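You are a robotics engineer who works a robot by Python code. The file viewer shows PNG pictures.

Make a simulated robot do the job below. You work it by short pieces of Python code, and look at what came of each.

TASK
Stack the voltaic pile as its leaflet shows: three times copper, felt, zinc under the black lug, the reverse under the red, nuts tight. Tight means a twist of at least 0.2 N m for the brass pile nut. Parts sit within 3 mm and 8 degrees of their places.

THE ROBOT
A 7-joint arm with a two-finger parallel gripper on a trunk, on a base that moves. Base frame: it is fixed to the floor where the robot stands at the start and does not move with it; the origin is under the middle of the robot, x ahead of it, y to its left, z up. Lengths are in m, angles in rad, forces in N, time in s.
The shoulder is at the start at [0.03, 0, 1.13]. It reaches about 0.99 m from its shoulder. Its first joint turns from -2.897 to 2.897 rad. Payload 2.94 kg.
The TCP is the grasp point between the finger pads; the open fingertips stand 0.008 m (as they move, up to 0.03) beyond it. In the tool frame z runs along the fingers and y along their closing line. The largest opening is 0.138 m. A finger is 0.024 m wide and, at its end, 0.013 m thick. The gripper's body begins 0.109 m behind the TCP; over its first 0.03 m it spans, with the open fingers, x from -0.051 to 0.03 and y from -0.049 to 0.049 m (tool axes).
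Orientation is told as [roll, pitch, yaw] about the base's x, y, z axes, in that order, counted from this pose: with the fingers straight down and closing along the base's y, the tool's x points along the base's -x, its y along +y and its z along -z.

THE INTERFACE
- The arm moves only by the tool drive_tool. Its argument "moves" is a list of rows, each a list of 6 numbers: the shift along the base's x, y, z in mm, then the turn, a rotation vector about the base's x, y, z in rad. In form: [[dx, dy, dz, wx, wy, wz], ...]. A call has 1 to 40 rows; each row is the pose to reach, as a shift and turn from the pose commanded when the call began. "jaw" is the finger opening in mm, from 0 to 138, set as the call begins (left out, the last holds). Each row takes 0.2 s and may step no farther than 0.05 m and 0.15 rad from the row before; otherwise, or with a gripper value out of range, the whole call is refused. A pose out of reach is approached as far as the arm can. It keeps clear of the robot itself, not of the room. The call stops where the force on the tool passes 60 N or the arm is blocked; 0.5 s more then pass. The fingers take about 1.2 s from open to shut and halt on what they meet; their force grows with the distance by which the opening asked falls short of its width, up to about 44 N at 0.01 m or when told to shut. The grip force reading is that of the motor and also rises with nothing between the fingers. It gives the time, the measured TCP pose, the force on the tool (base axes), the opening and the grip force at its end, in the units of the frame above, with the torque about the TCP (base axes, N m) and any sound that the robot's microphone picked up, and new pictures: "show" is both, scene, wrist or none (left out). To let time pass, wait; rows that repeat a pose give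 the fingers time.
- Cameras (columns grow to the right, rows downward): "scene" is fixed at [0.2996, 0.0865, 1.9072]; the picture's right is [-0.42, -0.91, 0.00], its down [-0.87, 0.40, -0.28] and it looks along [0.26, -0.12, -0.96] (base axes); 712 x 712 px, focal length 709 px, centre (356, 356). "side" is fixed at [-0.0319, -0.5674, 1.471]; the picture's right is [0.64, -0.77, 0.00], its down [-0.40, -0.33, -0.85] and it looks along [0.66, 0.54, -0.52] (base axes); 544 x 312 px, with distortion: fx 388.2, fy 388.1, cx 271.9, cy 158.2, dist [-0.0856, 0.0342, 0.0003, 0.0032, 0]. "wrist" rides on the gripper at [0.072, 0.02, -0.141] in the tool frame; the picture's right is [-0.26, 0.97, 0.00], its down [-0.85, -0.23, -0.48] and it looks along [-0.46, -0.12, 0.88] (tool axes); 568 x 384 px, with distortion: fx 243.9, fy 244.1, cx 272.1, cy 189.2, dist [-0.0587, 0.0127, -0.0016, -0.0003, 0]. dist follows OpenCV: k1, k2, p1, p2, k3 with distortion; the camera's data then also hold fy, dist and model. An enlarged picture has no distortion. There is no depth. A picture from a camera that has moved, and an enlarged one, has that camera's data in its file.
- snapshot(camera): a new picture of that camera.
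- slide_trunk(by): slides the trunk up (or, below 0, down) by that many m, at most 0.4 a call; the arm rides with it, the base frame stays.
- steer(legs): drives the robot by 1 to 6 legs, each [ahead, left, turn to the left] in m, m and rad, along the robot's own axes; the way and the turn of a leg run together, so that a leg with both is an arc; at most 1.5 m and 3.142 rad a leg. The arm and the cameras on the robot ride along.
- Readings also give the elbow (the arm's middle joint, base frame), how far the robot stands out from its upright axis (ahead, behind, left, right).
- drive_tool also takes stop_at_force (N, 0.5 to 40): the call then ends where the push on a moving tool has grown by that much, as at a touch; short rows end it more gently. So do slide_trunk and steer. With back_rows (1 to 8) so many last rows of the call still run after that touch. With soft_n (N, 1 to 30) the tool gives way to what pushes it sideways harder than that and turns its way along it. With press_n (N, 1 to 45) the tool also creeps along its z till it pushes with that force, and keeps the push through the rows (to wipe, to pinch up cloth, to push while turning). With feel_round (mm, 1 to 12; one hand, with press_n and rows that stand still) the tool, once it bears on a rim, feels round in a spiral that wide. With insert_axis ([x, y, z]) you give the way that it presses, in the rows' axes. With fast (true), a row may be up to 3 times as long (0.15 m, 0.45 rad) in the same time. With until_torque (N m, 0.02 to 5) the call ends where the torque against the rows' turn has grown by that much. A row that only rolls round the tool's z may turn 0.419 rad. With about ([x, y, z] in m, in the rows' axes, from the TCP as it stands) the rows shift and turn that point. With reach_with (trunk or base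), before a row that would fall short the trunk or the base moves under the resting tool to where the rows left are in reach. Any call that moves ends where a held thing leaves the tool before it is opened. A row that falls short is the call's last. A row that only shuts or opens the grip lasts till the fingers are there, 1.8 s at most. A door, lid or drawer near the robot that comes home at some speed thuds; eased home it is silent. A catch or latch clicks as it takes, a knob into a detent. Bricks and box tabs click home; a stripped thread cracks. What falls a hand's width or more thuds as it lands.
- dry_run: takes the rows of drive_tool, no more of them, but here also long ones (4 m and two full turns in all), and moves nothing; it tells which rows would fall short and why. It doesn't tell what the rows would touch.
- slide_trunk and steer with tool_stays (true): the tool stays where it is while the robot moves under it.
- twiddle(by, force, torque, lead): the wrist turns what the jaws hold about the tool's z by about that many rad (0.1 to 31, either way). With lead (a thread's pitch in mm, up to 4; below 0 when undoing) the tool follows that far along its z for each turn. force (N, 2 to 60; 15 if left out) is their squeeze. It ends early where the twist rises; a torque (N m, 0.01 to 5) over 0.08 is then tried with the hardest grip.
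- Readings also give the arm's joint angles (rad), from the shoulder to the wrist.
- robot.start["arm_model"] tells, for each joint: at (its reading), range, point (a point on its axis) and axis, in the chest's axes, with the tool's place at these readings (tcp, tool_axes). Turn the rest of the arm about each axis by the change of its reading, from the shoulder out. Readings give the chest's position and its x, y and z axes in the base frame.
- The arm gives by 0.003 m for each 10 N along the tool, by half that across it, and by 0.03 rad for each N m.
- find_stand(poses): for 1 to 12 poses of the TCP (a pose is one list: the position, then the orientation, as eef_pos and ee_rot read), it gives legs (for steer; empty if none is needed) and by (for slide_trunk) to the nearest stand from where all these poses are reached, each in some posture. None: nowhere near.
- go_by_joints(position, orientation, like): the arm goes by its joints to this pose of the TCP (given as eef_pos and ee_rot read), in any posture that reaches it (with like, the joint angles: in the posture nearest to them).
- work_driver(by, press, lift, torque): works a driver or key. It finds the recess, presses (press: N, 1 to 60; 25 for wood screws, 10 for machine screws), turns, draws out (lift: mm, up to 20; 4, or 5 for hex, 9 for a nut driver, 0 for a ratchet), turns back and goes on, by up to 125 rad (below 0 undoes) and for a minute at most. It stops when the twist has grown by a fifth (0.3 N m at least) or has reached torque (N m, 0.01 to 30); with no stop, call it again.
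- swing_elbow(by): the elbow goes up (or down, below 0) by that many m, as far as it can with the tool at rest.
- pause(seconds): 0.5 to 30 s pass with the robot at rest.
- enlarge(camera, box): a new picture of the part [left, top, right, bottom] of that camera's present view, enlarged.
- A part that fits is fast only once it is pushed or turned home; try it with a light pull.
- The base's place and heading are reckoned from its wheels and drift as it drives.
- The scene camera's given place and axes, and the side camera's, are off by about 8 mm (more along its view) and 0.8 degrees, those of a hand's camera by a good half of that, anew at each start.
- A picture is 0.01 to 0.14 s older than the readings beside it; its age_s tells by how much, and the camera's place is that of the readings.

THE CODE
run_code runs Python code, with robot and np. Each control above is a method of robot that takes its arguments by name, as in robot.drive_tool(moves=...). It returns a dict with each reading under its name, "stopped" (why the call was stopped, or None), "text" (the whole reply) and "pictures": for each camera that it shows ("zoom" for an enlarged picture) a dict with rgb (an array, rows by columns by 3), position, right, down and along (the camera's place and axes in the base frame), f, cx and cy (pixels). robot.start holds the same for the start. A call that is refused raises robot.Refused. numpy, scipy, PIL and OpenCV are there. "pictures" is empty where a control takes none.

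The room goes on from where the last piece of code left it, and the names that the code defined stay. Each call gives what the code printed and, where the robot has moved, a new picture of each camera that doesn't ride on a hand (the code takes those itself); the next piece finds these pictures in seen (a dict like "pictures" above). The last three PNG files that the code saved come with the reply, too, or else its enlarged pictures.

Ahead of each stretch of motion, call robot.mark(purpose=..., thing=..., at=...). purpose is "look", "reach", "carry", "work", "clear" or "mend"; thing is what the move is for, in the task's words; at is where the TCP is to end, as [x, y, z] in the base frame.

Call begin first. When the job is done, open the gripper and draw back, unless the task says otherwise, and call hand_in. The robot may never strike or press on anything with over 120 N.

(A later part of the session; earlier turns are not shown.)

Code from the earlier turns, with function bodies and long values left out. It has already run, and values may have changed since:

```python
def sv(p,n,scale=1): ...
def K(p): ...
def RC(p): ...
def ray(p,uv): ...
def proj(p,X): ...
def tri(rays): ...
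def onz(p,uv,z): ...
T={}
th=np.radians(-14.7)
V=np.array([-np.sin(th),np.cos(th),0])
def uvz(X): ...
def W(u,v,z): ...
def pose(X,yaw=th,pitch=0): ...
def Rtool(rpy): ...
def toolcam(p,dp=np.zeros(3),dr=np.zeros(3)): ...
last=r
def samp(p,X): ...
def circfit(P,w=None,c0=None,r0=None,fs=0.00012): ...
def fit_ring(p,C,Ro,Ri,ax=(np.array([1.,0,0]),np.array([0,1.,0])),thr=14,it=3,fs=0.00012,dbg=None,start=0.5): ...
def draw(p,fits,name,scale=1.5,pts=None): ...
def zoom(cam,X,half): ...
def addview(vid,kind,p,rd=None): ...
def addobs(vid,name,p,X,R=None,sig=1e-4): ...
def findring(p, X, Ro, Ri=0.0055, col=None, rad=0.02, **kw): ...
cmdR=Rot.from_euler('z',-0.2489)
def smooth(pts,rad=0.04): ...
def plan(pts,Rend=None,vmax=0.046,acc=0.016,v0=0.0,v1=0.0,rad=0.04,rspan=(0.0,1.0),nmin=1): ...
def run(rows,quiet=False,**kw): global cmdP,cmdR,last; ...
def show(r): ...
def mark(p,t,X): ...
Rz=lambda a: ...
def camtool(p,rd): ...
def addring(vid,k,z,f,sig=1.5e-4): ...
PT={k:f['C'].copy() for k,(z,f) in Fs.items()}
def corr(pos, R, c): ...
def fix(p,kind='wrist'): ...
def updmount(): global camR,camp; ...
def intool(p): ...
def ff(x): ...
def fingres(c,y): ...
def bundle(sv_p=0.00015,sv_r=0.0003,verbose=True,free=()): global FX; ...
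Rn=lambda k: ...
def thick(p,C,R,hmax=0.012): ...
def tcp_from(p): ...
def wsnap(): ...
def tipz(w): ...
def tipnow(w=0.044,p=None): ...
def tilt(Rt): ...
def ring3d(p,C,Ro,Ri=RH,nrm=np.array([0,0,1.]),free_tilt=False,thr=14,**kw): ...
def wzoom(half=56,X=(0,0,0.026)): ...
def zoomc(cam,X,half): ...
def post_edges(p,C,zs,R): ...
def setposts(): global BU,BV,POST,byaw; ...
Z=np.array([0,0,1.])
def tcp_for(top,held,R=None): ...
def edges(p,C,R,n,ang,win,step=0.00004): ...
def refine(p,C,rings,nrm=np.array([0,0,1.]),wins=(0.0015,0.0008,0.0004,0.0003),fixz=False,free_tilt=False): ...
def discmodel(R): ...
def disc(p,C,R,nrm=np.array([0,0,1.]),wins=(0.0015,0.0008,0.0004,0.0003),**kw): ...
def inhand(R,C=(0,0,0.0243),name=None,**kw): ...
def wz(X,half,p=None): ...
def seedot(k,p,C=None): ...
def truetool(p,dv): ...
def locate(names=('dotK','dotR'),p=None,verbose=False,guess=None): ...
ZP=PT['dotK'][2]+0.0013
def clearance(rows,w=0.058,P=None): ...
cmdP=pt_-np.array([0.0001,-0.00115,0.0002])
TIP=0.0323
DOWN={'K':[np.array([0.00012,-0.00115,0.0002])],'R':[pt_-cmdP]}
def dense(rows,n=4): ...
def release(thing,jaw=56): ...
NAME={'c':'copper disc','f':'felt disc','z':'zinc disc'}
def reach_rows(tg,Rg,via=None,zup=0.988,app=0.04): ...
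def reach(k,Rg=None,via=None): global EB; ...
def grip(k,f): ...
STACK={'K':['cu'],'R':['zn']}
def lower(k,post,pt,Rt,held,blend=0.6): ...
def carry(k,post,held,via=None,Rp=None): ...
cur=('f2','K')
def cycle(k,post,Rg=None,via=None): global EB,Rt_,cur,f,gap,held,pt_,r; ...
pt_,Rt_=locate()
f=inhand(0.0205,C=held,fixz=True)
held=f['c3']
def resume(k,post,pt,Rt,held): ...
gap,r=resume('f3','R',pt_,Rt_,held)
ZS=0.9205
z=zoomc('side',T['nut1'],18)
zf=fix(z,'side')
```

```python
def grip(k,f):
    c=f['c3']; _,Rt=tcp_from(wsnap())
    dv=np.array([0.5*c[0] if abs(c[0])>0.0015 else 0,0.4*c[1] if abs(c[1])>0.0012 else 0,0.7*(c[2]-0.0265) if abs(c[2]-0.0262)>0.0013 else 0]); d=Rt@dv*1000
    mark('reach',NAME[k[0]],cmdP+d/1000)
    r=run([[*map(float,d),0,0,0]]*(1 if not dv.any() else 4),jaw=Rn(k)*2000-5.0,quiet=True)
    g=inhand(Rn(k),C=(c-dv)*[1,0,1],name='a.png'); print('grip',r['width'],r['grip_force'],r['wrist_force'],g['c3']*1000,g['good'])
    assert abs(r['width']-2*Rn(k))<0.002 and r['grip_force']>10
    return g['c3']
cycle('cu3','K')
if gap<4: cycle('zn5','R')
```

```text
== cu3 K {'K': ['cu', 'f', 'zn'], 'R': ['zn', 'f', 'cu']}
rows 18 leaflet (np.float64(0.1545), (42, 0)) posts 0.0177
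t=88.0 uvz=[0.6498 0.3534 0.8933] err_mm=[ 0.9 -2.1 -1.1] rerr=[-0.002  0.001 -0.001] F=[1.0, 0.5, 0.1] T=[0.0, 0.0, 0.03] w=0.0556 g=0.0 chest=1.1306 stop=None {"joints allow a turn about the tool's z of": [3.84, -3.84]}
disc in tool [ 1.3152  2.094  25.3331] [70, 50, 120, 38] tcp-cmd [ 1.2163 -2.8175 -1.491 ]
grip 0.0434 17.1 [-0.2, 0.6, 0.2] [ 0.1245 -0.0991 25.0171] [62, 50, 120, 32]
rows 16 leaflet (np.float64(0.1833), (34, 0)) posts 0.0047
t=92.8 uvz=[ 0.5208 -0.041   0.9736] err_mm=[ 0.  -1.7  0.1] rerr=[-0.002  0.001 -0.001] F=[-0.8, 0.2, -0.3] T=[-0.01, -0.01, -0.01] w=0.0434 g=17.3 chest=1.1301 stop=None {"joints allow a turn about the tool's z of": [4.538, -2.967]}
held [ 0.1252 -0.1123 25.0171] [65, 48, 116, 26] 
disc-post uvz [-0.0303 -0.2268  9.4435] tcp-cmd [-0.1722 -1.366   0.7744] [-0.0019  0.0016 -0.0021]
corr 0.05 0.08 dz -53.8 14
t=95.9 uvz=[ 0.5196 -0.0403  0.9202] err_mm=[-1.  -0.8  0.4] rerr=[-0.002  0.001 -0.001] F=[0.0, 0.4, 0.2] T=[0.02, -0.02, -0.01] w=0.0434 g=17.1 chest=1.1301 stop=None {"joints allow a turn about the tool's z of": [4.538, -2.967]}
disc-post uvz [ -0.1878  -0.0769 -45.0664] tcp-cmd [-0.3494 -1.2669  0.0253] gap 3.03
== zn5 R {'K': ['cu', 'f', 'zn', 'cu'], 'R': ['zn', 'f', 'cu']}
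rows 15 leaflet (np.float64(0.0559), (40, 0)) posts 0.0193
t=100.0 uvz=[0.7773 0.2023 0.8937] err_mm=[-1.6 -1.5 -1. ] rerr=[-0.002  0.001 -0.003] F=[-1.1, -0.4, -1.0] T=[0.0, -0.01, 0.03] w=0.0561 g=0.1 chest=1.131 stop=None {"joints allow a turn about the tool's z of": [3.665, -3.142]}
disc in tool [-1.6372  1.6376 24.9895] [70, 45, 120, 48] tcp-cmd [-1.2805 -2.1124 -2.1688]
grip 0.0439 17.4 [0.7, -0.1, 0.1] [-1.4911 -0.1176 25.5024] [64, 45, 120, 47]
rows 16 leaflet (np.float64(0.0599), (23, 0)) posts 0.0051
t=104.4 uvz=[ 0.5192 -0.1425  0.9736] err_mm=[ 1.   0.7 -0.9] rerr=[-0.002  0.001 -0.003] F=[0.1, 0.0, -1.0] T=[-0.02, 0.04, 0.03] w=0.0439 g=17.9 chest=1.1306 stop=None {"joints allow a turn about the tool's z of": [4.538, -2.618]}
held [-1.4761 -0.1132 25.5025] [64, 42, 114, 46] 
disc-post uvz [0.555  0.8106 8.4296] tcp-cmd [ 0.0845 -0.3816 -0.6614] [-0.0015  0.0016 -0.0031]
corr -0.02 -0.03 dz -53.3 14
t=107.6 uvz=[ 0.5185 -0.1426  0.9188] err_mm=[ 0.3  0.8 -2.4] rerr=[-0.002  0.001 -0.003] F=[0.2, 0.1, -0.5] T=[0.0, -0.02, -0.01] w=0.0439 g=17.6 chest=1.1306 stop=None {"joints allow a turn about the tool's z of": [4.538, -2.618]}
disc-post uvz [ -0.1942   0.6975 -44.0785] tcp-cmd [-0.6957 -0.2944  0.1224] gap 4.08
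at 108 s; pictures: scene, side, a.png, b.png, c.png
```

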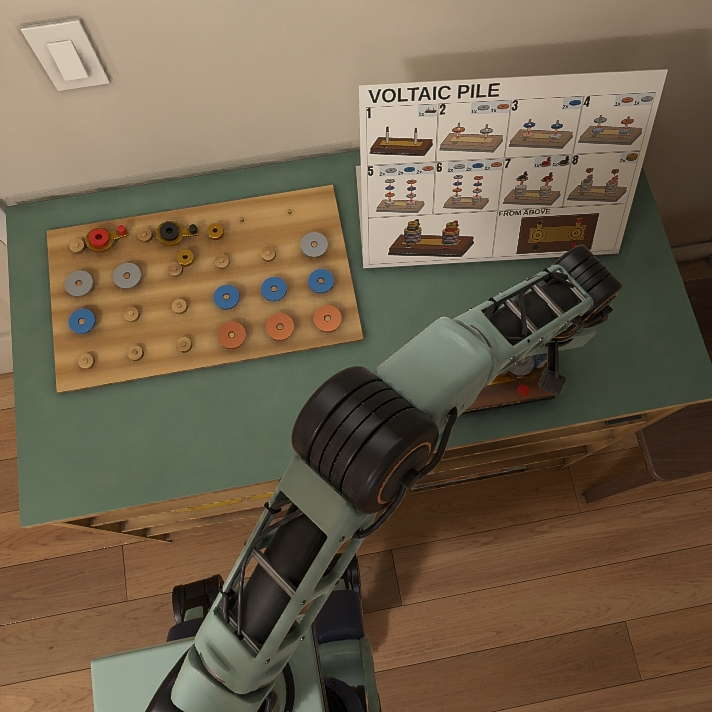

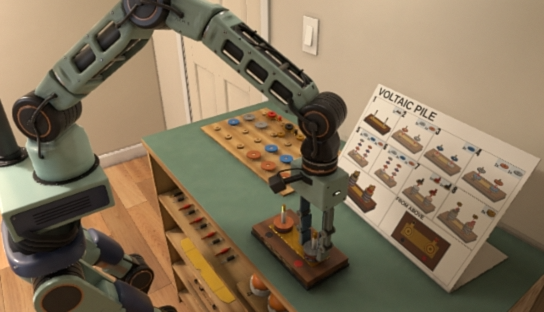

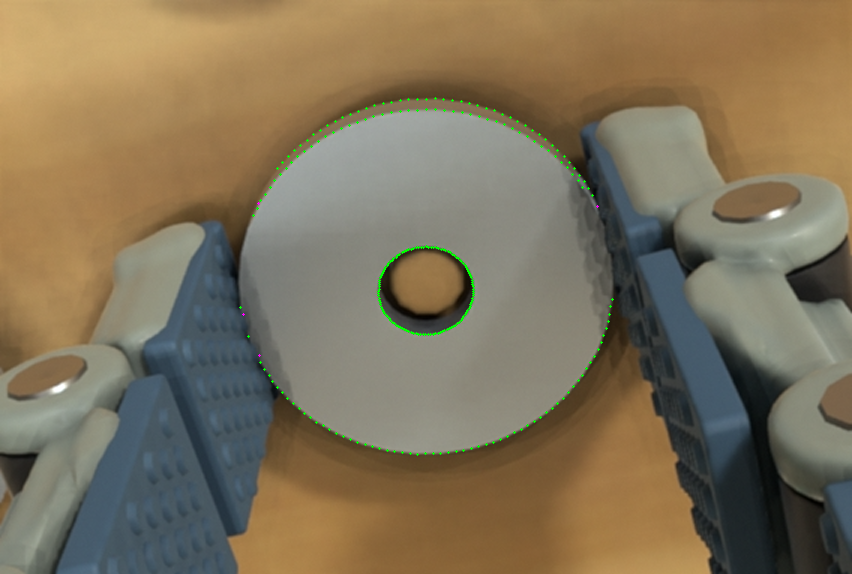

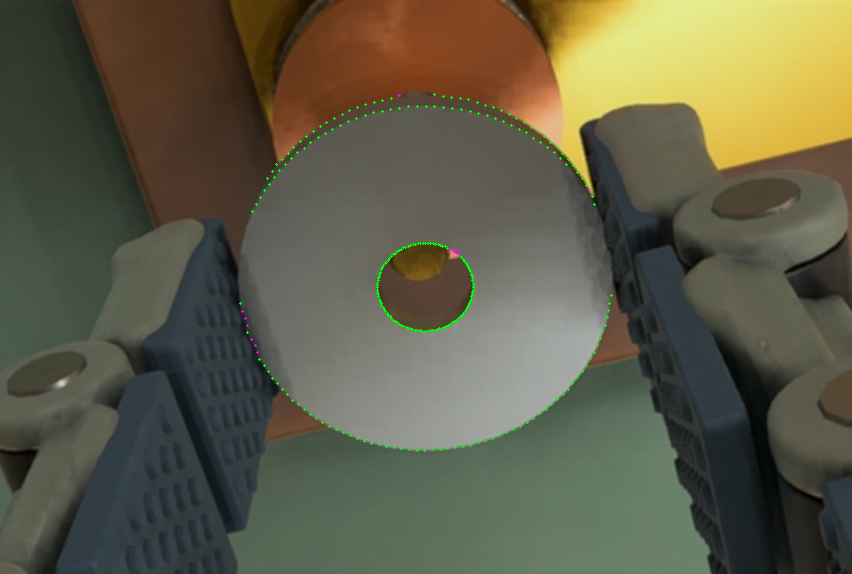

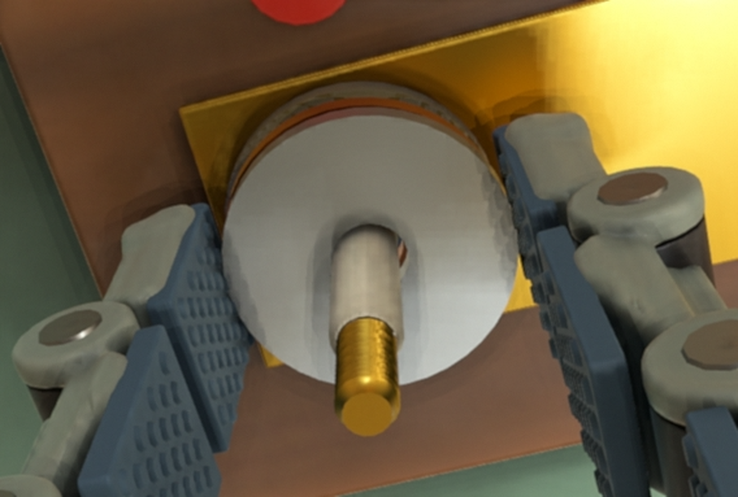

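```python
def plan(pts,Rend=None,vmax=0.046,acc=0.016,dec=0.007,rad=0.04,rspan=(0.0,1.0),nmin=1,tail=0.0025):
    P,s=smooth([cmdP]+list(pts),rad); L=s[-1]
    w=np.zeros(3) if Rend is None else (Rend*cmdR.inv()).as_rotvec()
    g=np.linspace(0,L,4001); gm=(g[1:]+g[:-1])/2
    v=np.minimum(vmax,np.minimum(np.sqrt(2*acc*gm),np.sqrt(2*dec*(L-gm))))
    v=np.minimum(v,0.0015+0.75*(L-gm))
    t=np.r_[0,np.cumsum(np.diff(g)/np.maximum(v,1e-9))]
    n=max(nmin,int(np.ceil(t[-1])))
    while True:
        ss=np.interp(np.arange(1,n+1)/n*t[-1],t,g)
        x=np.clip((ss/L-rspan[0])/(rspan[1]-rspan[0]),0,1); fr=0.5*x+0.5*x*x*(3-2*x)
        if np.max(np.diff(np.r_[0,fr]))*np.linalg.norm(w)<0.145 or n>=40: break
        n+=1
    X=np.c_[[np.interp(ss,s,P[:,i]) for i in range(3)]].T
    return [[*map(float,(X[i]-cmdP)*1000),*map(float,fr[i]*w)] for i in range(n)]
EBS=[np.array([0.0002,-0.001,-0.0004])]*4; EB=EBS[0]
gap=3.9
cycle('f1','K')
if gap<4: cycle('f4','R')
```

```text
== f1 K {'K': ['cu', 'f', 'zn', 'cu'], 'R': ['zn', 'f', 'cu', 'zn']}
rows 24 leaflet (np.float64(0.1499), (43, 0)) posts 0.0192
t=113.5 uvz=[0.712  0.5087 0.8928] err_mm=[-2.   1.  -1.6] rerr=[-0.002  0.001 -0.003] F=[-0.1, 0.0, -0.3] T=[0.0, -0.07, -0.03] w=0.0562 g=0.1 chest=1.1303 stop=None {"joints allow a turn about the tool's z of": [3.316, -3.84]}
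disc in tool [ 0.1825  0.0076 25.7175] [70, 48, 120, 50] tcp-cmd [ 0.3834 -1.013  -1.1825]
grip 0.0408 17.9 [0.7, 0.1, 1.1] [-0.5013 -0.136  25.2226] [64, 46, 120, 46]
rows 21 leaflet (np.float64(0.1806), (47, 0)) posts 0.0046
t=118.9 uvz=[ 0.5192 -0.0393  0.9725] err_mm=[-0.6  0.1 -1.2] rerr=[-0.002  0.001 -0.003] F=[-0.8, -0.3, 0.7] T=[0.02, 0.01, 0.02] w=0.0408 g=17.4 chest=1.1311 stop=None {"joints allow a turn about the tool's z of": [4.538, -2.967]}
held [-0.466  -0.1788 25.2227] [39, 45, 77, 31] 
disc-post uvz [-1.012   0.0703  7.5792] tcp-cmd [-1.0805 -0.8106 -1.0313] [-0.0011  0.0004 -0.0034]
corr 0.15 0.02 dz -48.1 12
t=121.6 uvz=[ 0.5193 -0.0382  0.9251] err_mm=[-0.3  1.2 -0.5] rerr=[-0.002  0.001 -0.003] F=[0.4, 0.2, -0.1] T=[-0.02, 0.01, 0.0] w=0.0408 g=17.5 chest=1.1311 stop=None {"joints allow a turn about the tool's z of": [4.538, -2.967]}
disc-post uvz [  0.0849   0.1252 -39.1482] tcp-cmd [-0.2234 -1.0638  0.3421] gap 4.95
at 122 s; pictures: scene, side, a.png, b.png, c.png
```

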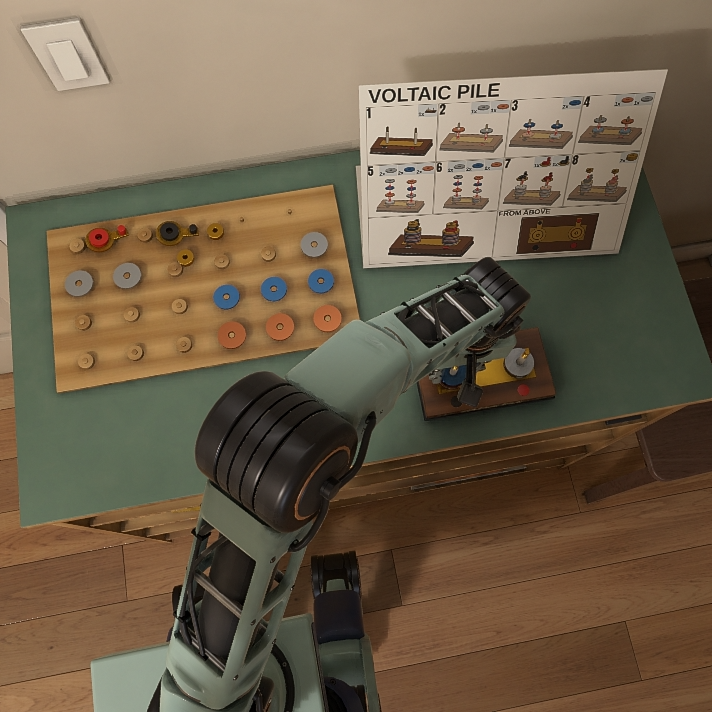

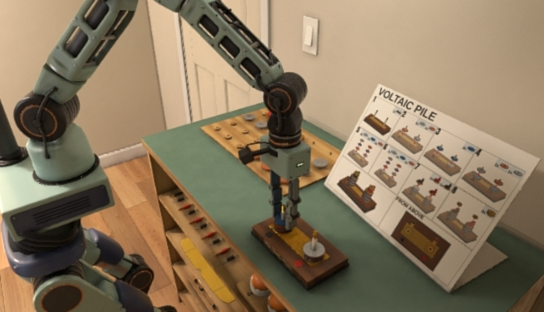

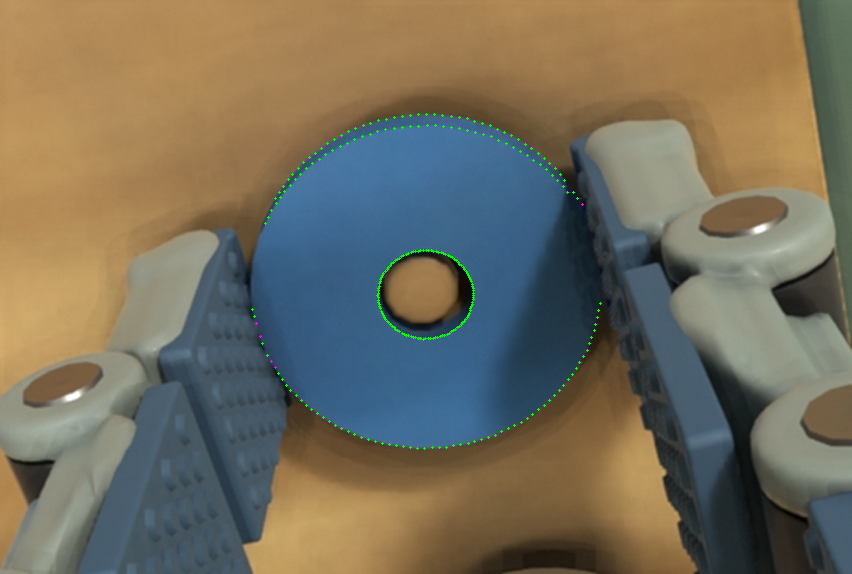

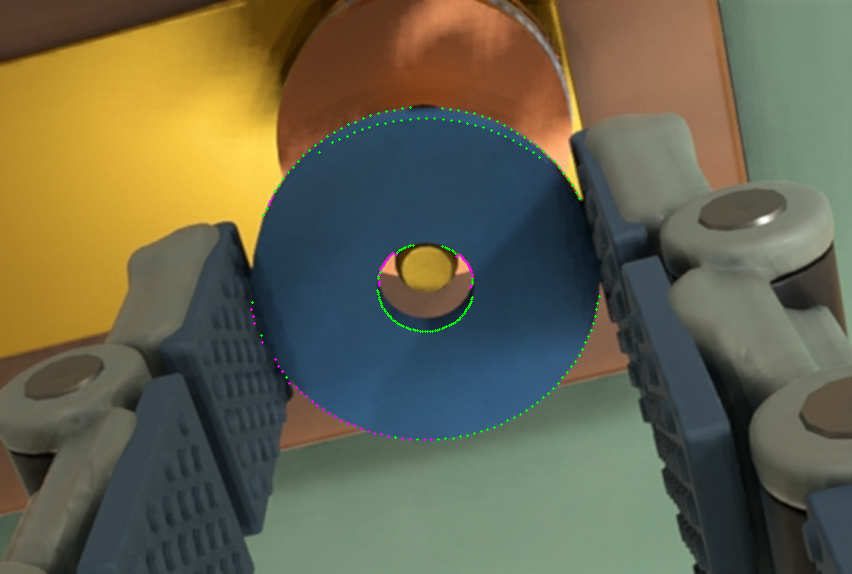

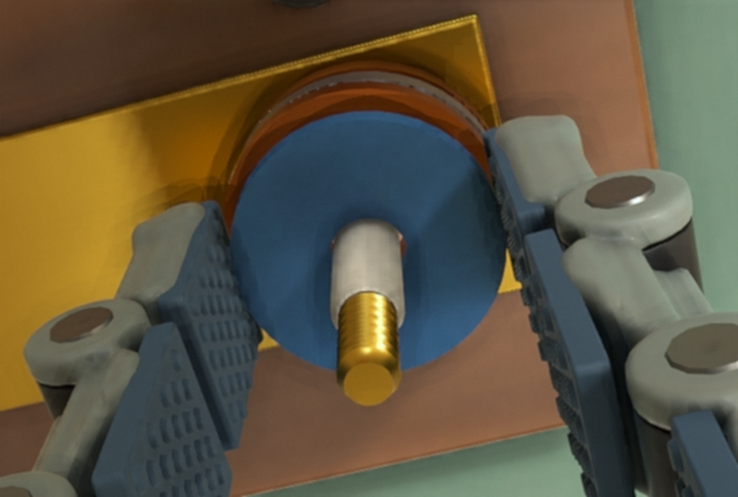

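```python
def lower(k,post,pt,Rt,held,blend=0.85):
    now=pt+Rt@held; e_now=pt-cmdP; e_exp=blend*np.mean(DOWN[post][-4:],0)+(1-blend)*e_now; e_exp[2]=0.0002
    nom=now-e_now+e_exp; d=POST[post]-nom; dx,dy=map(float,d[:2]*1000)
    assert np.hypot(dx,dy)<3
    top=ZP+0.004*len(STACK[post])
    ext=max(0.004,TIP-held[2]) if not (k[0]!='f' and STACK[post][-1]=='f') else 0.004
    dz=(top+0.0007+ext-nom[2])*1000
    zsh=(ZS+0.004-nom[2])*1000
    z1=list(np.linspace(-1.5,zsh+2.0,int(np.ceil((-1.5-zsh-2)/5))+1))
    z2=list(np.linspace(zsh-1.0,dz+1.5,int(np.ceil((zsh-1-dz-1.5)/5))+1)) if dz<zsh-3 else []
    rows=[[dx,dy,float(zz),0,0,0] for zz in z1+z2+[dz]]; print('corr',round(dx,2),round(dy,2),'dz',round(dz,1),len(rows))
    mark('carry',NAME[k[0]],cmdP+np.array(rows[-1][:3])/1000)
    P0=cmdP.copy(); r=run(rows,stop_at_force=4)
    pt2,Rt2=locate(); sv(wzoom(48),'c.png',1.3)
    gap=((pt2+Rt2@held)[2]-0.004-top)*1000
    if r['stopped'] is not None: globals()['cmdP']=np.r_[P0[:2]+d[:2],pt2[2]-e_exp[2]]
    print('disc-post uvz',uvz(pt2+Rt2@held-POST[post])*1000,'tcp-cmd',(pt2-cmdP)*1000,'gap',round(gap,2))
    DOWN[post].append(np.r_[(0.6*(pt2-cmdP)+0.4*e_exp)[:2],0.0])
    return gap,r
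def cycle(k,post,Rg=None,via=None):
    global cur,gap,r,pt_,Rt_,held,EB,f
    assert gap<5.5
    release(NAME[cur[0][0]]); STACK[cur[1]].append(cur[0].rstrip('123456')); gap=99
    print('==',k,post,STACK)
    f,e=reach(k,Rg,via); EBS.append(e); EB=np.mean(EBS[-5:],0)-Z*0.0004; cur=(k,post)
    assert f['good'][0]>40 and f['good'][2]>70
    held=grip(k,f)
    pt_,Rt_,held=carry(k,post,held,via)
    gap,r=lower(k,post,pt_,Rt_,held)
EB=np.array([0.0002,-0.001,-0.001])
cycle('f4','R')
if gap<5.5: cycle('zn1','K')
```

```text
== f4 R {'K': ['cu', 'f', 'zn', 'cu', 'f'], 'R': ['zn', 'f', 'cu', 'zn']}
rows 17 leaflet (np.float64(0.1202), (37, 0)) posts 0.018
t=126.1 uvz=[0.7151 0.2798 0.8943] err_mm=[ 0.9 -0.8 -0.7] rerr=[-0.    -0.    -0.003] F=[0.1, -0.2, 0.3] T=[0.04, 0.04, 0.05] w=0.0562 g=0.0 chest=1.1303 stop=None {"joints allow a turn about the tool's z of": [3.84, -3.491]}
disc in tool [ 0.7397  0.7694 25.632 ] [67, 49, 120, 46] tcp-cmd [ 0.6657 -1.8958 -1.8657]
grip 0.0408 18.0 [0.1, -0.4, 0.7] [ 0.7329 -0.1205 25.2307] [46, 46, 115, 48]
rows 19 leaflet (np.float64(0.1221), (28, 0)) posts 0.0052
t=130.9 uvz=[ 0.5199 -0.1437  0.9738] err_mm=[-0.7  0.1 -0.5] rerr=[-0.004  0.002 -0.001] F=[0.5, -0.1, 0.4] T=[-0.02, 0.02, -0.01] w=0.0408 g=17.3 chest=1.1305 stop=None {"joints allow a turn about the tool's z of": [4.538, -2.618]}
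held [ 0.7642 -0.1525 25.2308] [56, 45, 90, 28] 
disc-post uvz [-0.2877 -0.9618  9.1709] tcp-cmd [-1.1135 -1.7067 -0.0438] [-0.002   0.0022 -0.0014]
corr 0.17 0.22 dz -49.8 13
t=133.8 uvz=[ 0.5208 -0.1439  0.9239] err_mm=[-0.1 -0.5 -0.6] rerr=[-0.005  0.001 -0.001] F=[-0.4, 0.9, 0.3] T=[0.02, -0.01, -0.02] w=0.0408 g=17.7 chest=1.1305 stop=None {"joints allow a turn about the tool's z of": [4.538, -2.618]}
disc-post uvz [  0.5844  -0.0294 -40.2252] tcp-cmd [-0.2152 -1.2234  0.368 ] gap 3.94
== zn1 K {'K': ['cu', 'f', 'zn', 'cu', 'f'], 'R': ['zn', 'f', 'cu', 'zn', 'f']}
rows 24 leaflet (np.float64(0.1253), (43, 0)) posts 0.0187
t=139.7 uvz=[0.778  0.5077 0.8937] err_mm=[-1.1 -0.4 -1.6] rerr=[-0.001  0.001 -0.002] F=[-0.2, -0.2, 0.0] T=[-0.02, 0.0, 0.0] w=0.056 g=0.1 chest=1.1285 stop=None {"joints allow a turn about the tool's z of": [3.142, -3.491]}
disc in tool [-0.5773 -0.0991 27.1011] [70, 45, 120, 47] tcp-cmd [-0.2213 -0.9647 -0.6487]
grip 0.0443 17.3 [0.7, -0.1, -0.3] [-0.9434 -0.1215 26.8239] [66, 45, 120, 46]
rows 22 leaflet (np.float64(0.1627), (49, 0)) posts 0.0052
t=145.2 uvz=[ 0.5191 -0.0402  0.9746] err_mm=[-0.5 -0.7 -1.2] rerr=[-0.001  0.001 -0.002] F=[0.6, 0.8, -1.5] T=[0.02, -0.02, 0.0] w=0.0443 g=18.5 chest=1.1286 stop=None {"joints allow a turn about the tool's z of": [4.538, -2.967]}
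held [-0.9329 -0.1219 26.8239] [63, 49, 119, 40] 
disc-post uvz [-0.4786  0.0927  9.5421] tcp-cmd [-0.6459 -0.9209  0.388 ] [-0.0001  0.0003 -0.0013]
corr 0.05 0.01 dz -48.8 13
t=148.1 uvz=[ 0.5192 -0.0416  0.9263] err_mm=[-0.9 -2.1 -0.7] rerr=[-0.001  0.001 -0.002] F=[0.7, 0.8, 0.0] T=[0.01, 0.01, 0.03] w=0.0443 g=17.7 chest=1.1286 stop=None {"joints allow a turn about the tool's z of": [4.538, -2.967]}
disc-post uvz [ -0.2399  -0.2572 -39.8088] tcp-cmd [-0.5647 -1.3086 -0.2093] gap 0.29
at 148 s; pictures: scene, side, a.png, b.png, c.png
```

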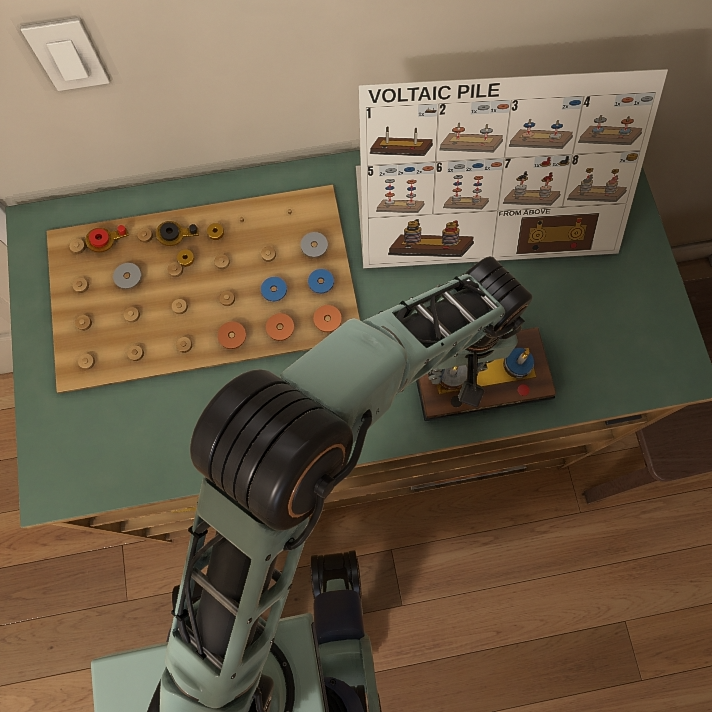

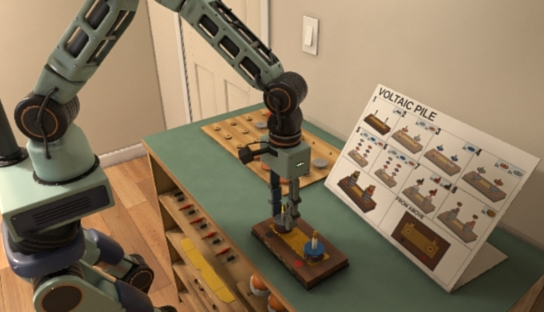

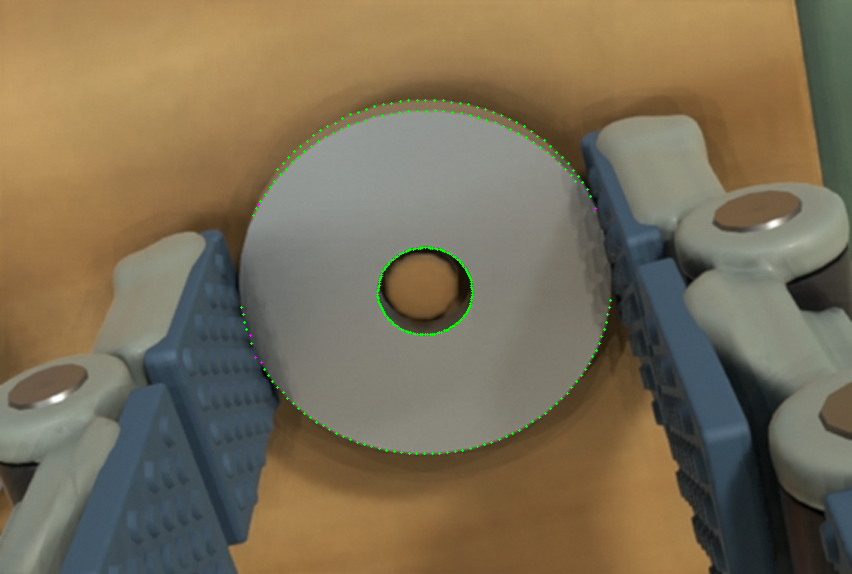

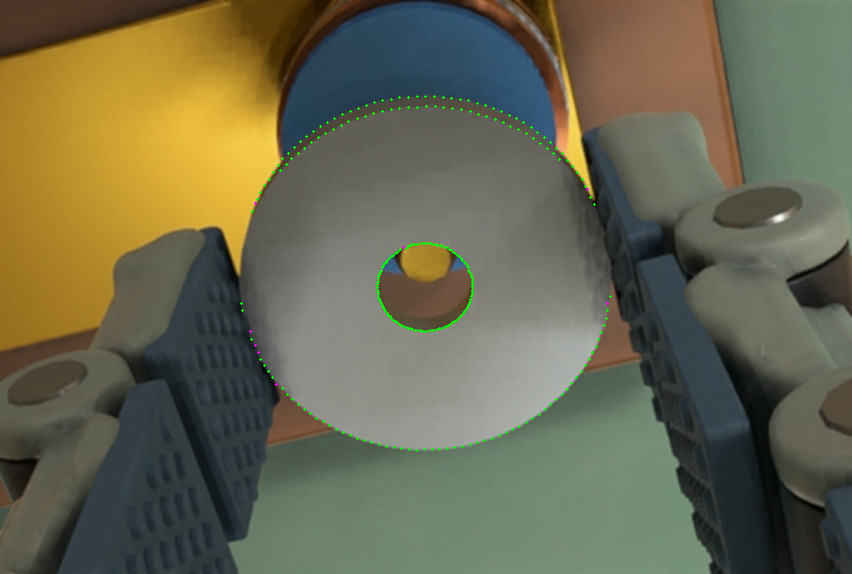

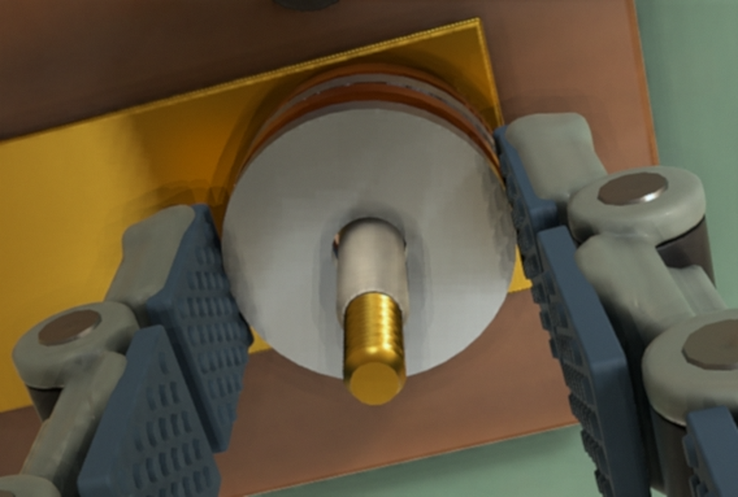

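```python
cycle('cu4','R')
if gap<5.5: cycle('cu5','K')
print(last['joint angles'],last['elbow'])
z=zoomc('side',POST['R']-Z*0.04+V*0.04,34); sv(z,'a.png',2)
```

```text
== cu4 R {'K': ['cu', 'f', 'zn', 'cu', 'f', 'zn'], 'R': ['zn', 'f', 'cu', 'zn', 'f']}
rows 16 leaflet (np.float64(0.1527), (34, 0)) posts 0.0166
t=152.3 uvz=[0.6476 0.2811 0.8945] err_mm=[-1.2  0.9 -0.8] rerr=[-0.001 -0.001 -0.002] F=[-0.1, -0.1, -0.6] T=[-0.03, 0.0, 0.03] w=0.0561 g=0.0 chest=1.1304 stop=None {"joints allow a turn about the tool's z of": [3.84, -3.665]}
disc in tool [-0.8835 -0.1204 26.2144] [70, 50, 120, 33] tcp-cmd [-0.608  -0.8365 -1.5859]
grip 0.0441 17.8 [0.4, 0.8, 0.6] [-0.8382 -0.1254 26.3512] [62, 50, 120, 34]
rows 18 leaflet (np.float64(0.1587), (27, 0)) posts 0.0051
t=156.9 uvz=[ 0.5186 -0.1452  0.9731] err_mm=[-0.7 -1.5 -2.3] rerr=[ 0.001 -0.001 -0.002] F=[0.2, -0.1, 0.6] T=[0.03, -0.01, 0.03] w=0.0441 g=17.0 chest=1.1302 stop=None {"joints allow a turn about the tool's z of": [4.538, -2.618]}
held [-0.8223 -0.1322 26.3512] [63, 44, 105, 37] 
disc-post uvz [-0.1419 -0.5093  8.5206] tcp-cmd [-0.8134 -1.4253 -0.5919] [ 0.0005  0.0006 -0.0017]
corr 0.1 0.08 dz -48.8 13
t=159.8 uvz=[ 0.5185 -0.1451  0.9256] err_mm=[-0.9 -1.4 -1. ] rerr=[-0.001 -0.001 -0.002] F=[0.2, 0.0, -0.7] T=[-0.01, -0.01, 0.01] w=0.0441 g=17.4 chest=1.1302 stop=None {"joints allow a turn about the tool's z of": [4.538, -2.618]}
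disc-post uvz [ -0.3026  -0.3208 -39.0836] tcp-cmd [-1.0715 -1.2923  0.5773] gap 1.08
== cu5 K {'K': ['cu', 'f', 'zn', 'cu', 'f', 'zn'], 'R': ['zn', 'f', 'cu', 'zn', 'f', 'cu']}
rows 17 leaflet (np.float64(0.1192), (45, 0)) posts 0.0171
t=163.9 uvz=[0.649  0.2042 0.8951] err_mm=[-0.1 -0.4 -0.5] rerr=[-0.001 -0.001 -0.002] F=[0.5, -0.2, -0.2] T=[0.01, 0.0, -0.02] w=0.0562 g=0.1 chest=1.1305 stop=None {"joints allow a turn about the tool's z of": [4.014, -3.491]}
disc in tool [ 0.0106 -0.5798 27.5278] [70, 50, 120, 33] tcp-cmd [ 0.2071 -0.6071 -0.5081]
grip 0.044 16.9 [0.0, 0.2, -0.3] [ 0.0863 -0.1256 26.3164] [62, 50, 120, 35]
rows 15 leaflet (np.float64(0.1255), (0, 0)) posts 0.0051
t=168.6 uvz=[ 0.5197 -0.0386  0.9737] err_mm=[-0.6  0.9 -1.5] rerr=[-0.003  0.001 -0.   ] F=[-1.0, 0.1, -0.8] T=[0.05, 0.0, 0.0] w=0.044 g=17.9 chest=1.1301 stop=None {"joints allow a turn about the tool's z of": [4.538, -2.967]}
held [ 0.0887 -0.1438 26.3165] [65, 48, 91, 30] 
disc-post uvz [-0.7117  0.5334  8.3519] tcp-cmd [-0.8377 -0.3407 -0.7348] [-0.0055  0.0007 -0.0001]
corr 0.08 0.0 dz -42.7 12
t=171.4 uvz=[ 0.5199 -0.0385  0.9318] err_mm=[-0.5  0.9 -0.7] rerr=[-0.002  0.003 -0.   ] F=[-0.6, -0.1, -0.7] T=[0.01, 0.0, 0.02] w=0.044 g=17.3 chest=1.1301 stop=None {"joints allow a turn about the tool's z of": [4.538, -2.967]}
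disc-post uvz [ -0.6165  -0.0591 -33.465 ] tcp-cmd [-0.9514 -0.991   0.1518] gap 2.63
[0.473, 0.637, -0.433, 1.693, 0.326, 0.881, -1.031] [0.4028, 0.1082, 1.4014]
at 171 s; pictures: scene, side, b.png, c.png, a.png
```

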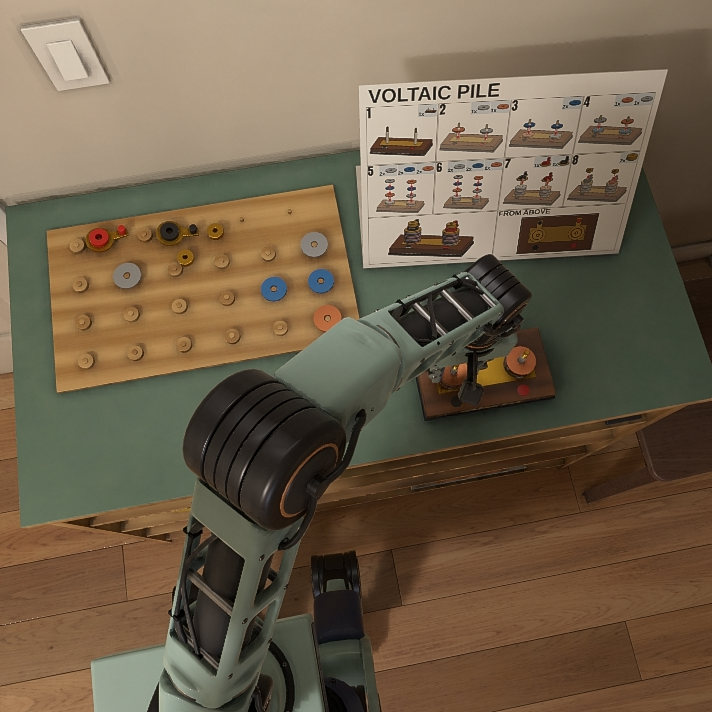

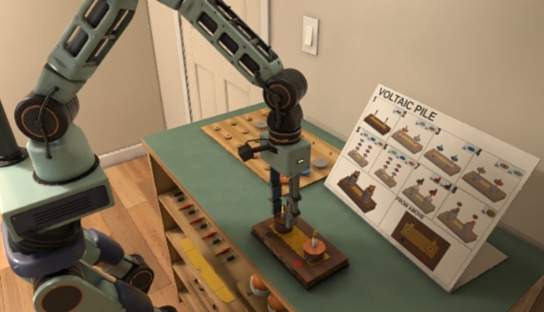

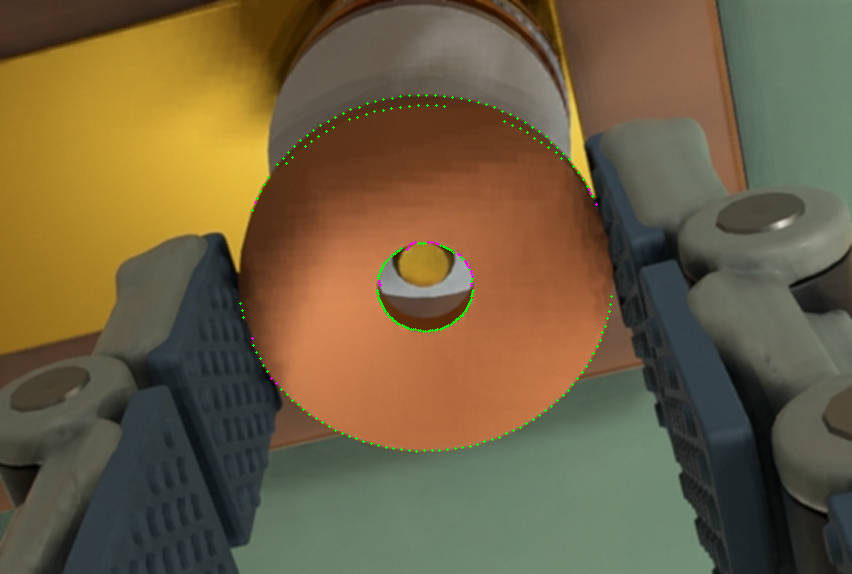

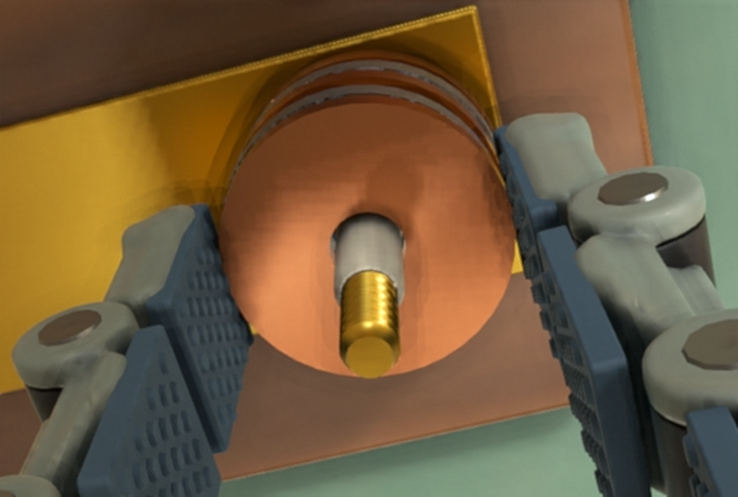

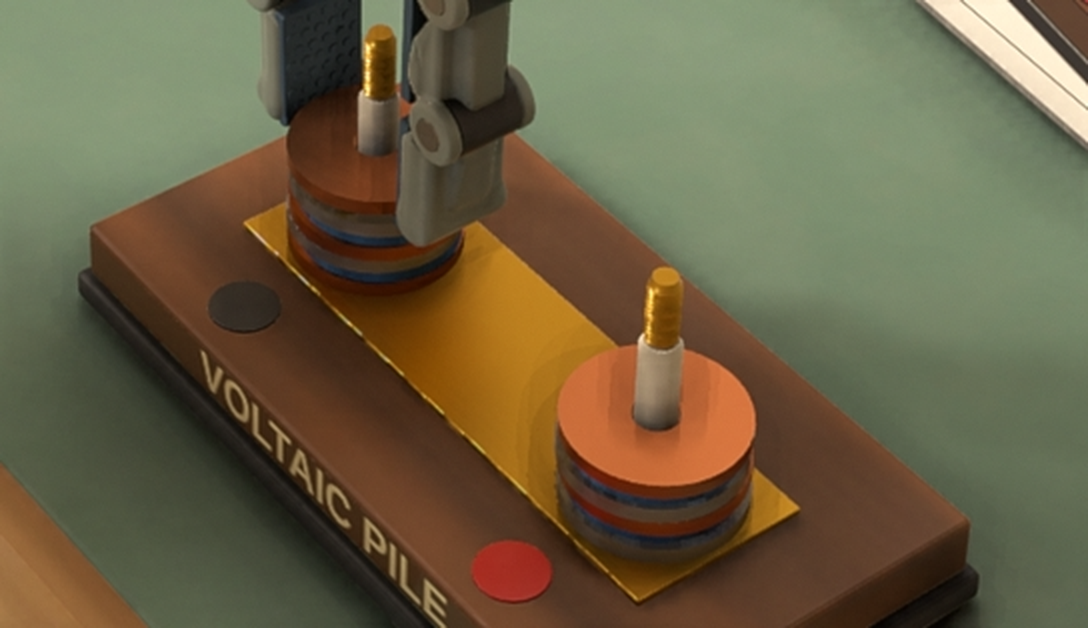

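```python
cycle('zn2','R')
if gap<5.5: cycle('f5','K')
```

```text
== zn2 R {'K': ['cu', 'f', 'zn', 'cu', 'f', 'zn', 'cu'], 'R': ['zn', 'f', 'cu', 'zn', 'f', 'cu']}
rows 20 leaflet (np.float64(0.1352), (35, 0)) posts 0.0183
t=176.5 uvz=[0.779  0.4314 0.8951] err_mm=[ 0.1 -0.4 -0.5] rerr=[-0.002  0.003 -0.   ] F=[0.1, 0.6, -0.2] T=[0.03, 0.02, -0.01] w=0.0559 g=0.1 chest=1.1305 stop=None {"joints allow a turn about the tool's z of": [3.316, -3.491]}
disc in tool [ 0.6304  0.586  26.4171] [70, 44, 120, 48] tcp-cmd [ 0.5525 -1.6938 -1.6386]
grip 0.0439 18.1 [-1.0, 0.5, 0.4] [ 0.4954 -0.1729 25.9778] [63, 45, 120, 46]
rows 22 leaflet (np.float64(0.1265), (42, 0)) posts 0.0052
t=181.9 uvz=[ 0.5193 -0.1445  0.9744] err_mm=[-1.3 -0.7 -0.7] rerr=[-0.002  0.003 -0.   ] F=[-0.2, -0.2, -1.2] T=[-0.01, 0.0, 0.02] w=0.0439 g=18.1 chest=1.1306 stop=None {"joints allow a turn about the tool's z of": [4.538, -2.618]}
held [ 0.5179 -0.1417 25.9779] [65, 45, 102, 46] 
disc-post uvz [ 0.0465 -0.2647  9.213 ] tcp-cmd [-0.5821 -1.2245 -0.0096] [-0.003   0.0036 -0.0007]
corr 0.09 0.09 dz -42.6 12
t=184.6 uvz=[ 0.5214 -0.1438  0.9309] err_mm=[ 0.8 -0.7 -1.6] rerr=[-0.002  0.003 -0.   ] F=[0.0, -0.1, -0.2] T=[0.02, -0.01, 0.02] w=0.0439 g=17.3 chest=1.1306 stop=None {"joints allow a turn about the tool's z of": [4.538, -2.618]}
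disc-post uvz [  0.4515   0.0061 -33.1776] tcp-cmd [-0.2941 -1.1549  0.1642] gap 2.98
== f5 K {'K': ['cu', 'f', 'zn', 'cu', 'f', 'zn', 'cu'], 'R': ['zn', 'f', 'cu', 'zn', 'f', 'cu', 'zn']}
rows 17 leaflet (np.float64(0.0777), (43, 0)) posts 0.0173
t=189.1 uvz=[0.7138 0.2043 0.8928] err_mm=[-0.3 -0.1 -2.9] rerr=[-0.002  0.003 -0.   ] F=[0.3, -0.1, -0.6] T=[-0.01, 0.01, 0.0] w=0.0561 g=0.0 chest=1.1304 stop=None {"joints allow a turn about the tool's z of": [3.84, -3.316]}
disc in tool [-0.9759 -0.0852 26.2633] [69, 49, 120, 45] tcp-cmd [-0.7385 -0.7901 -1.885 ]
grip 0.0409 17.8 [-0.5, -0.3, 0.1] [-0.736  -0.1588 25.5756] [60, 47, 120, 40]
rows 15 leaflet (np.float64(0.1049), (0, 0)) posts 0.0053
t=193.2 uvz=[ 0.5205 -0.0397  0.9742] err_mm=[ 0.5 -0.6 -0.5] rerr=[-0.002  0.003 -0.   ] F=[0.8, -0.3, -0.3] T=[0.01, 0.0, 0.02] w=0.0409 g=17.3 chest=1.1307 stop=None {"joints allow a turn about the tool's z of": [4.538, -2.967]}
held [-0.6859 -0.165  25.5757] [57, 45, 62, 33] 
disc-post uvz [-0.5105 -0.4449  9.6319] tcp-cmd [-0.9544 -1.3548  0.2888] [-0.0029  0.0027 -0.0001]
corr 0.15 0.13 dz -38.2 11
t=195.7 uvz=[ 0.5192 -0.0387  0.9356] err_mm=[-0.6  0.6 -0.9] rerr=[-0.001  0.002 -0.   ] F=[0.9, 0.1, -0.2] T=[0.02, 0.0, 0.06] w=0.0409 g=17.1 chest=1.1307 stop=None {"joints allow a turn about the tool's z of": [4.538, -2.967]}
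disc-post uvz [  0.0666   0.1546 -28.8153] tcp-cmd [-0.3929 -1.0841  0.0608] gap 3.28
at 196 s; pictures: scene, side, a.png, b.png, c.png
```

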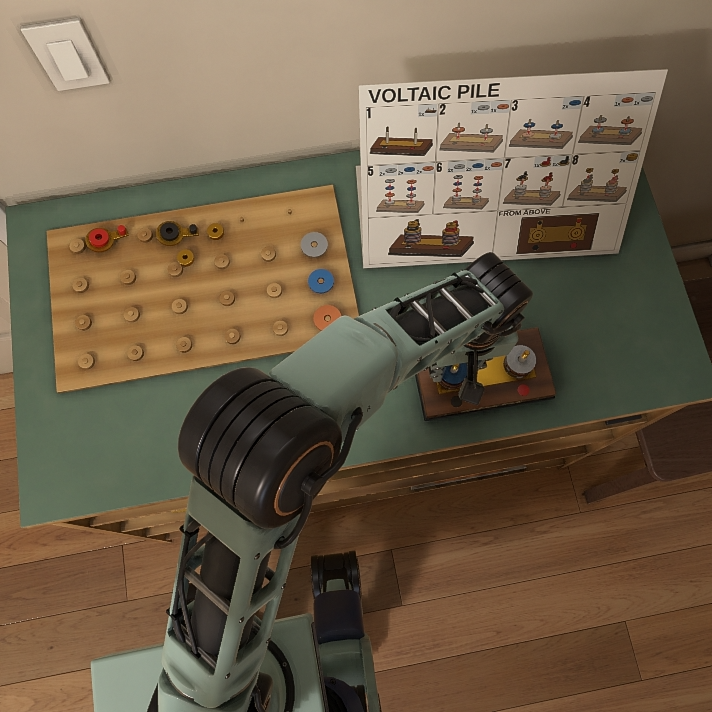

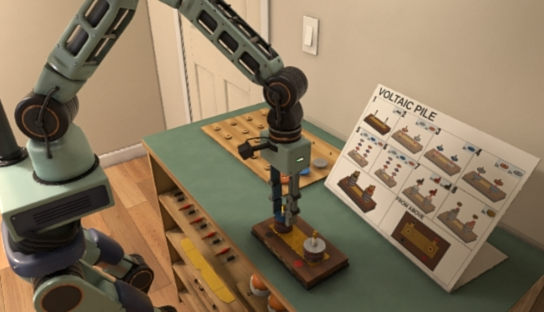

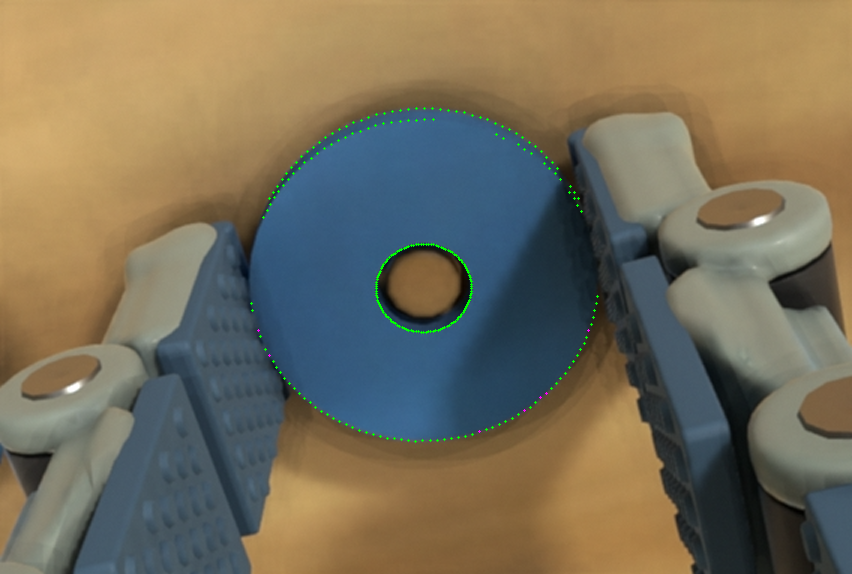

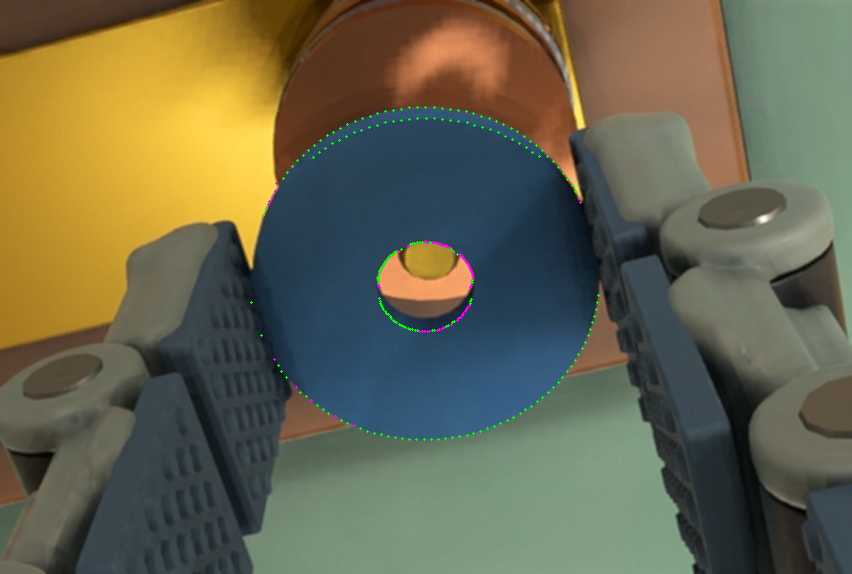

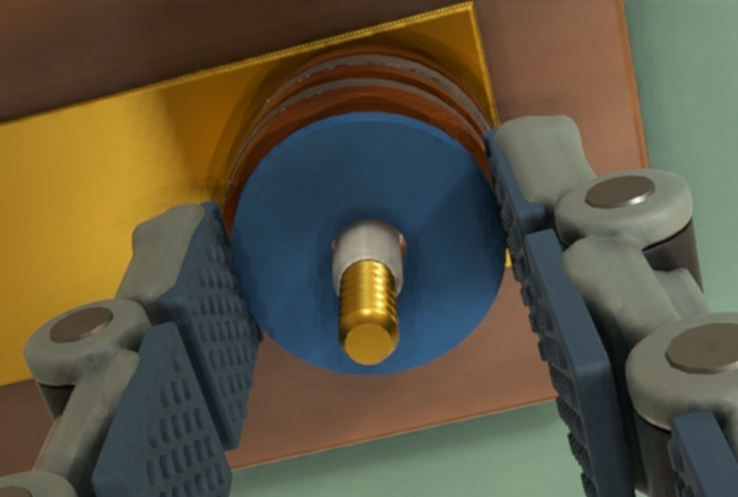

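```python
for k in ('f6','zn6','cu6'):
    for yw in (0,-20,-35):
        for via in (None,W(0.66,0.115,0.965)):
            Rg=Rz(th+np.radians(yw)); tg=tcp_for(PT[k],np.array([0,0,0.0265]),Rg)
            rows=reach_rows(tg,Rg,via); print(k,yw,via is not None,len(rows),clearance(dense(rows)))
```

```text
f6 0 False 14 (np.float64(0.0232), (56, 0))
f6 0 True 15 (np.float64(0.0232), (60, 0))
f6 -20 False 14 (np.float64(0.0335), (56, 0))
f6 -20 True 15 (np.float64(0.0335), (60, 0))
f6 -35 False 17 (np.float64(0.0453), (68, 0))
f6 -35 True 16 (np.float64(0.0453), (64, 0))
zn6 0 False 15 (np.float64(0.0063), (39, 0))
zn6 0 True 16 (np.float64(0.0206), (43, 0))
zn6 -20 False 15 (np.float64(0.0111), (42, 0))
zn6 -20 True 16 (np.float64(0.0158), (63, 1))
zn6 -35 False 16 (np.float64(0.0187), (47, 0))
zn6 -35 True 16 (np.float64(0.0198), (64, 1))
cu6 0 False 13 (np.float64(0.0731), (52, 0))
cu6 0 True 14 (np.float64(0.0731), (56, 0))
cu6 -20 False 13 (np.float64(0.0897), (52, 0))
cu6 -20 True 14 (np.float64(0.0897), (56, 0))
cu6 -35 False 17 (np.float64(0.0963), (68, 0))
cu6 -35 True 17 (np.float64(0.0963), (68, 0))
at 196 s; pictures: none, as the robot has not moved
```

```python
cycle('f6','R',Rg=Rz(th-np.radians(15)))
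```

```text
== f6 R {'K': ['cu', 'f', 'zn', 'cu', 'f', 'zn', 'cu', 'f'], 'R': ['zn', 'f', 'cu', 'zn', 'f', 'cu', 'zn']}
rows 14 leaflet (np.float64(0.0313), (56, 0)) posts 0.018
t=199.4 uvz=[0.714  0.1278 0.8925] err_mm=[-0.4 -0.5 -3.2] rerr=[ 0.003 -0.003  0.003] F=[0.9, 0.1, -0.3] T=[-0.04, -0.01, 0.01] w=0.0559 g=0.1 chest=1.1302 stop=None {"joints allow a turn about the tool's z of": [3.665, -3.491]}
disc in tool [ 0.2084  0.4047 27.0886] [70, 45, 120, 42] tcp-cmd [-0.1867 -1.4644 -1.0652]
grip 0.0395 12.3 [-0.3, 0.2, 1.7] [ 0.0022 -0.0606 26.6576] [27, 47, 118, 41]
rows 16 leaflet (np.float64(0.0347), (0, 0)) posts 0.005
t=203.9 uvz=[ 0.5206 -0.1431  0.9744] err_mm=[ 1.   0.1 -1.1] rerr=[-0.004  0.004 -0.002] F=[-0.5, -0.7, 0.1] T=[-0.02, 0.01, 0.03] w=0.0395 g=12.3 chest=1.1302 stop=None {"joints allow a turn about the tool's z of": [4.538, -2.618]}
held [ 0.0302 -0.1075 26.6577] [35, 47, 85, 31] 
disc-post uvz [0.0736 0.3317 9.4808] tcp-cmd [-0.3047 -0.7526  0.4803] [-0.0024  0.0034 -0.0028]
corr 0.1 -0.07 dz -39.0 11
t=206.5 uvz=[ 0.5194 -0.1433  0.9357] err_mm=[-0.4  0.3 -0.8] rerr=[-0.004  0.004 -0.002] F=[-1.0, 0.8, 3.2] T=[0.1, -0.01, -0.02] w=0.0395 g=12.7 chest=1.1303 stop=None {"joints allow a turn about the tool's z of": [4.538, -2.618]}
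disc-post uvz [  0.495   -0.131  -30.4634] tcp-cmd [-0.1326 -1.2081 -0.4438] gap 1.7
at 207 s; pictures: scene, side, a.png, b.png, c.png
```

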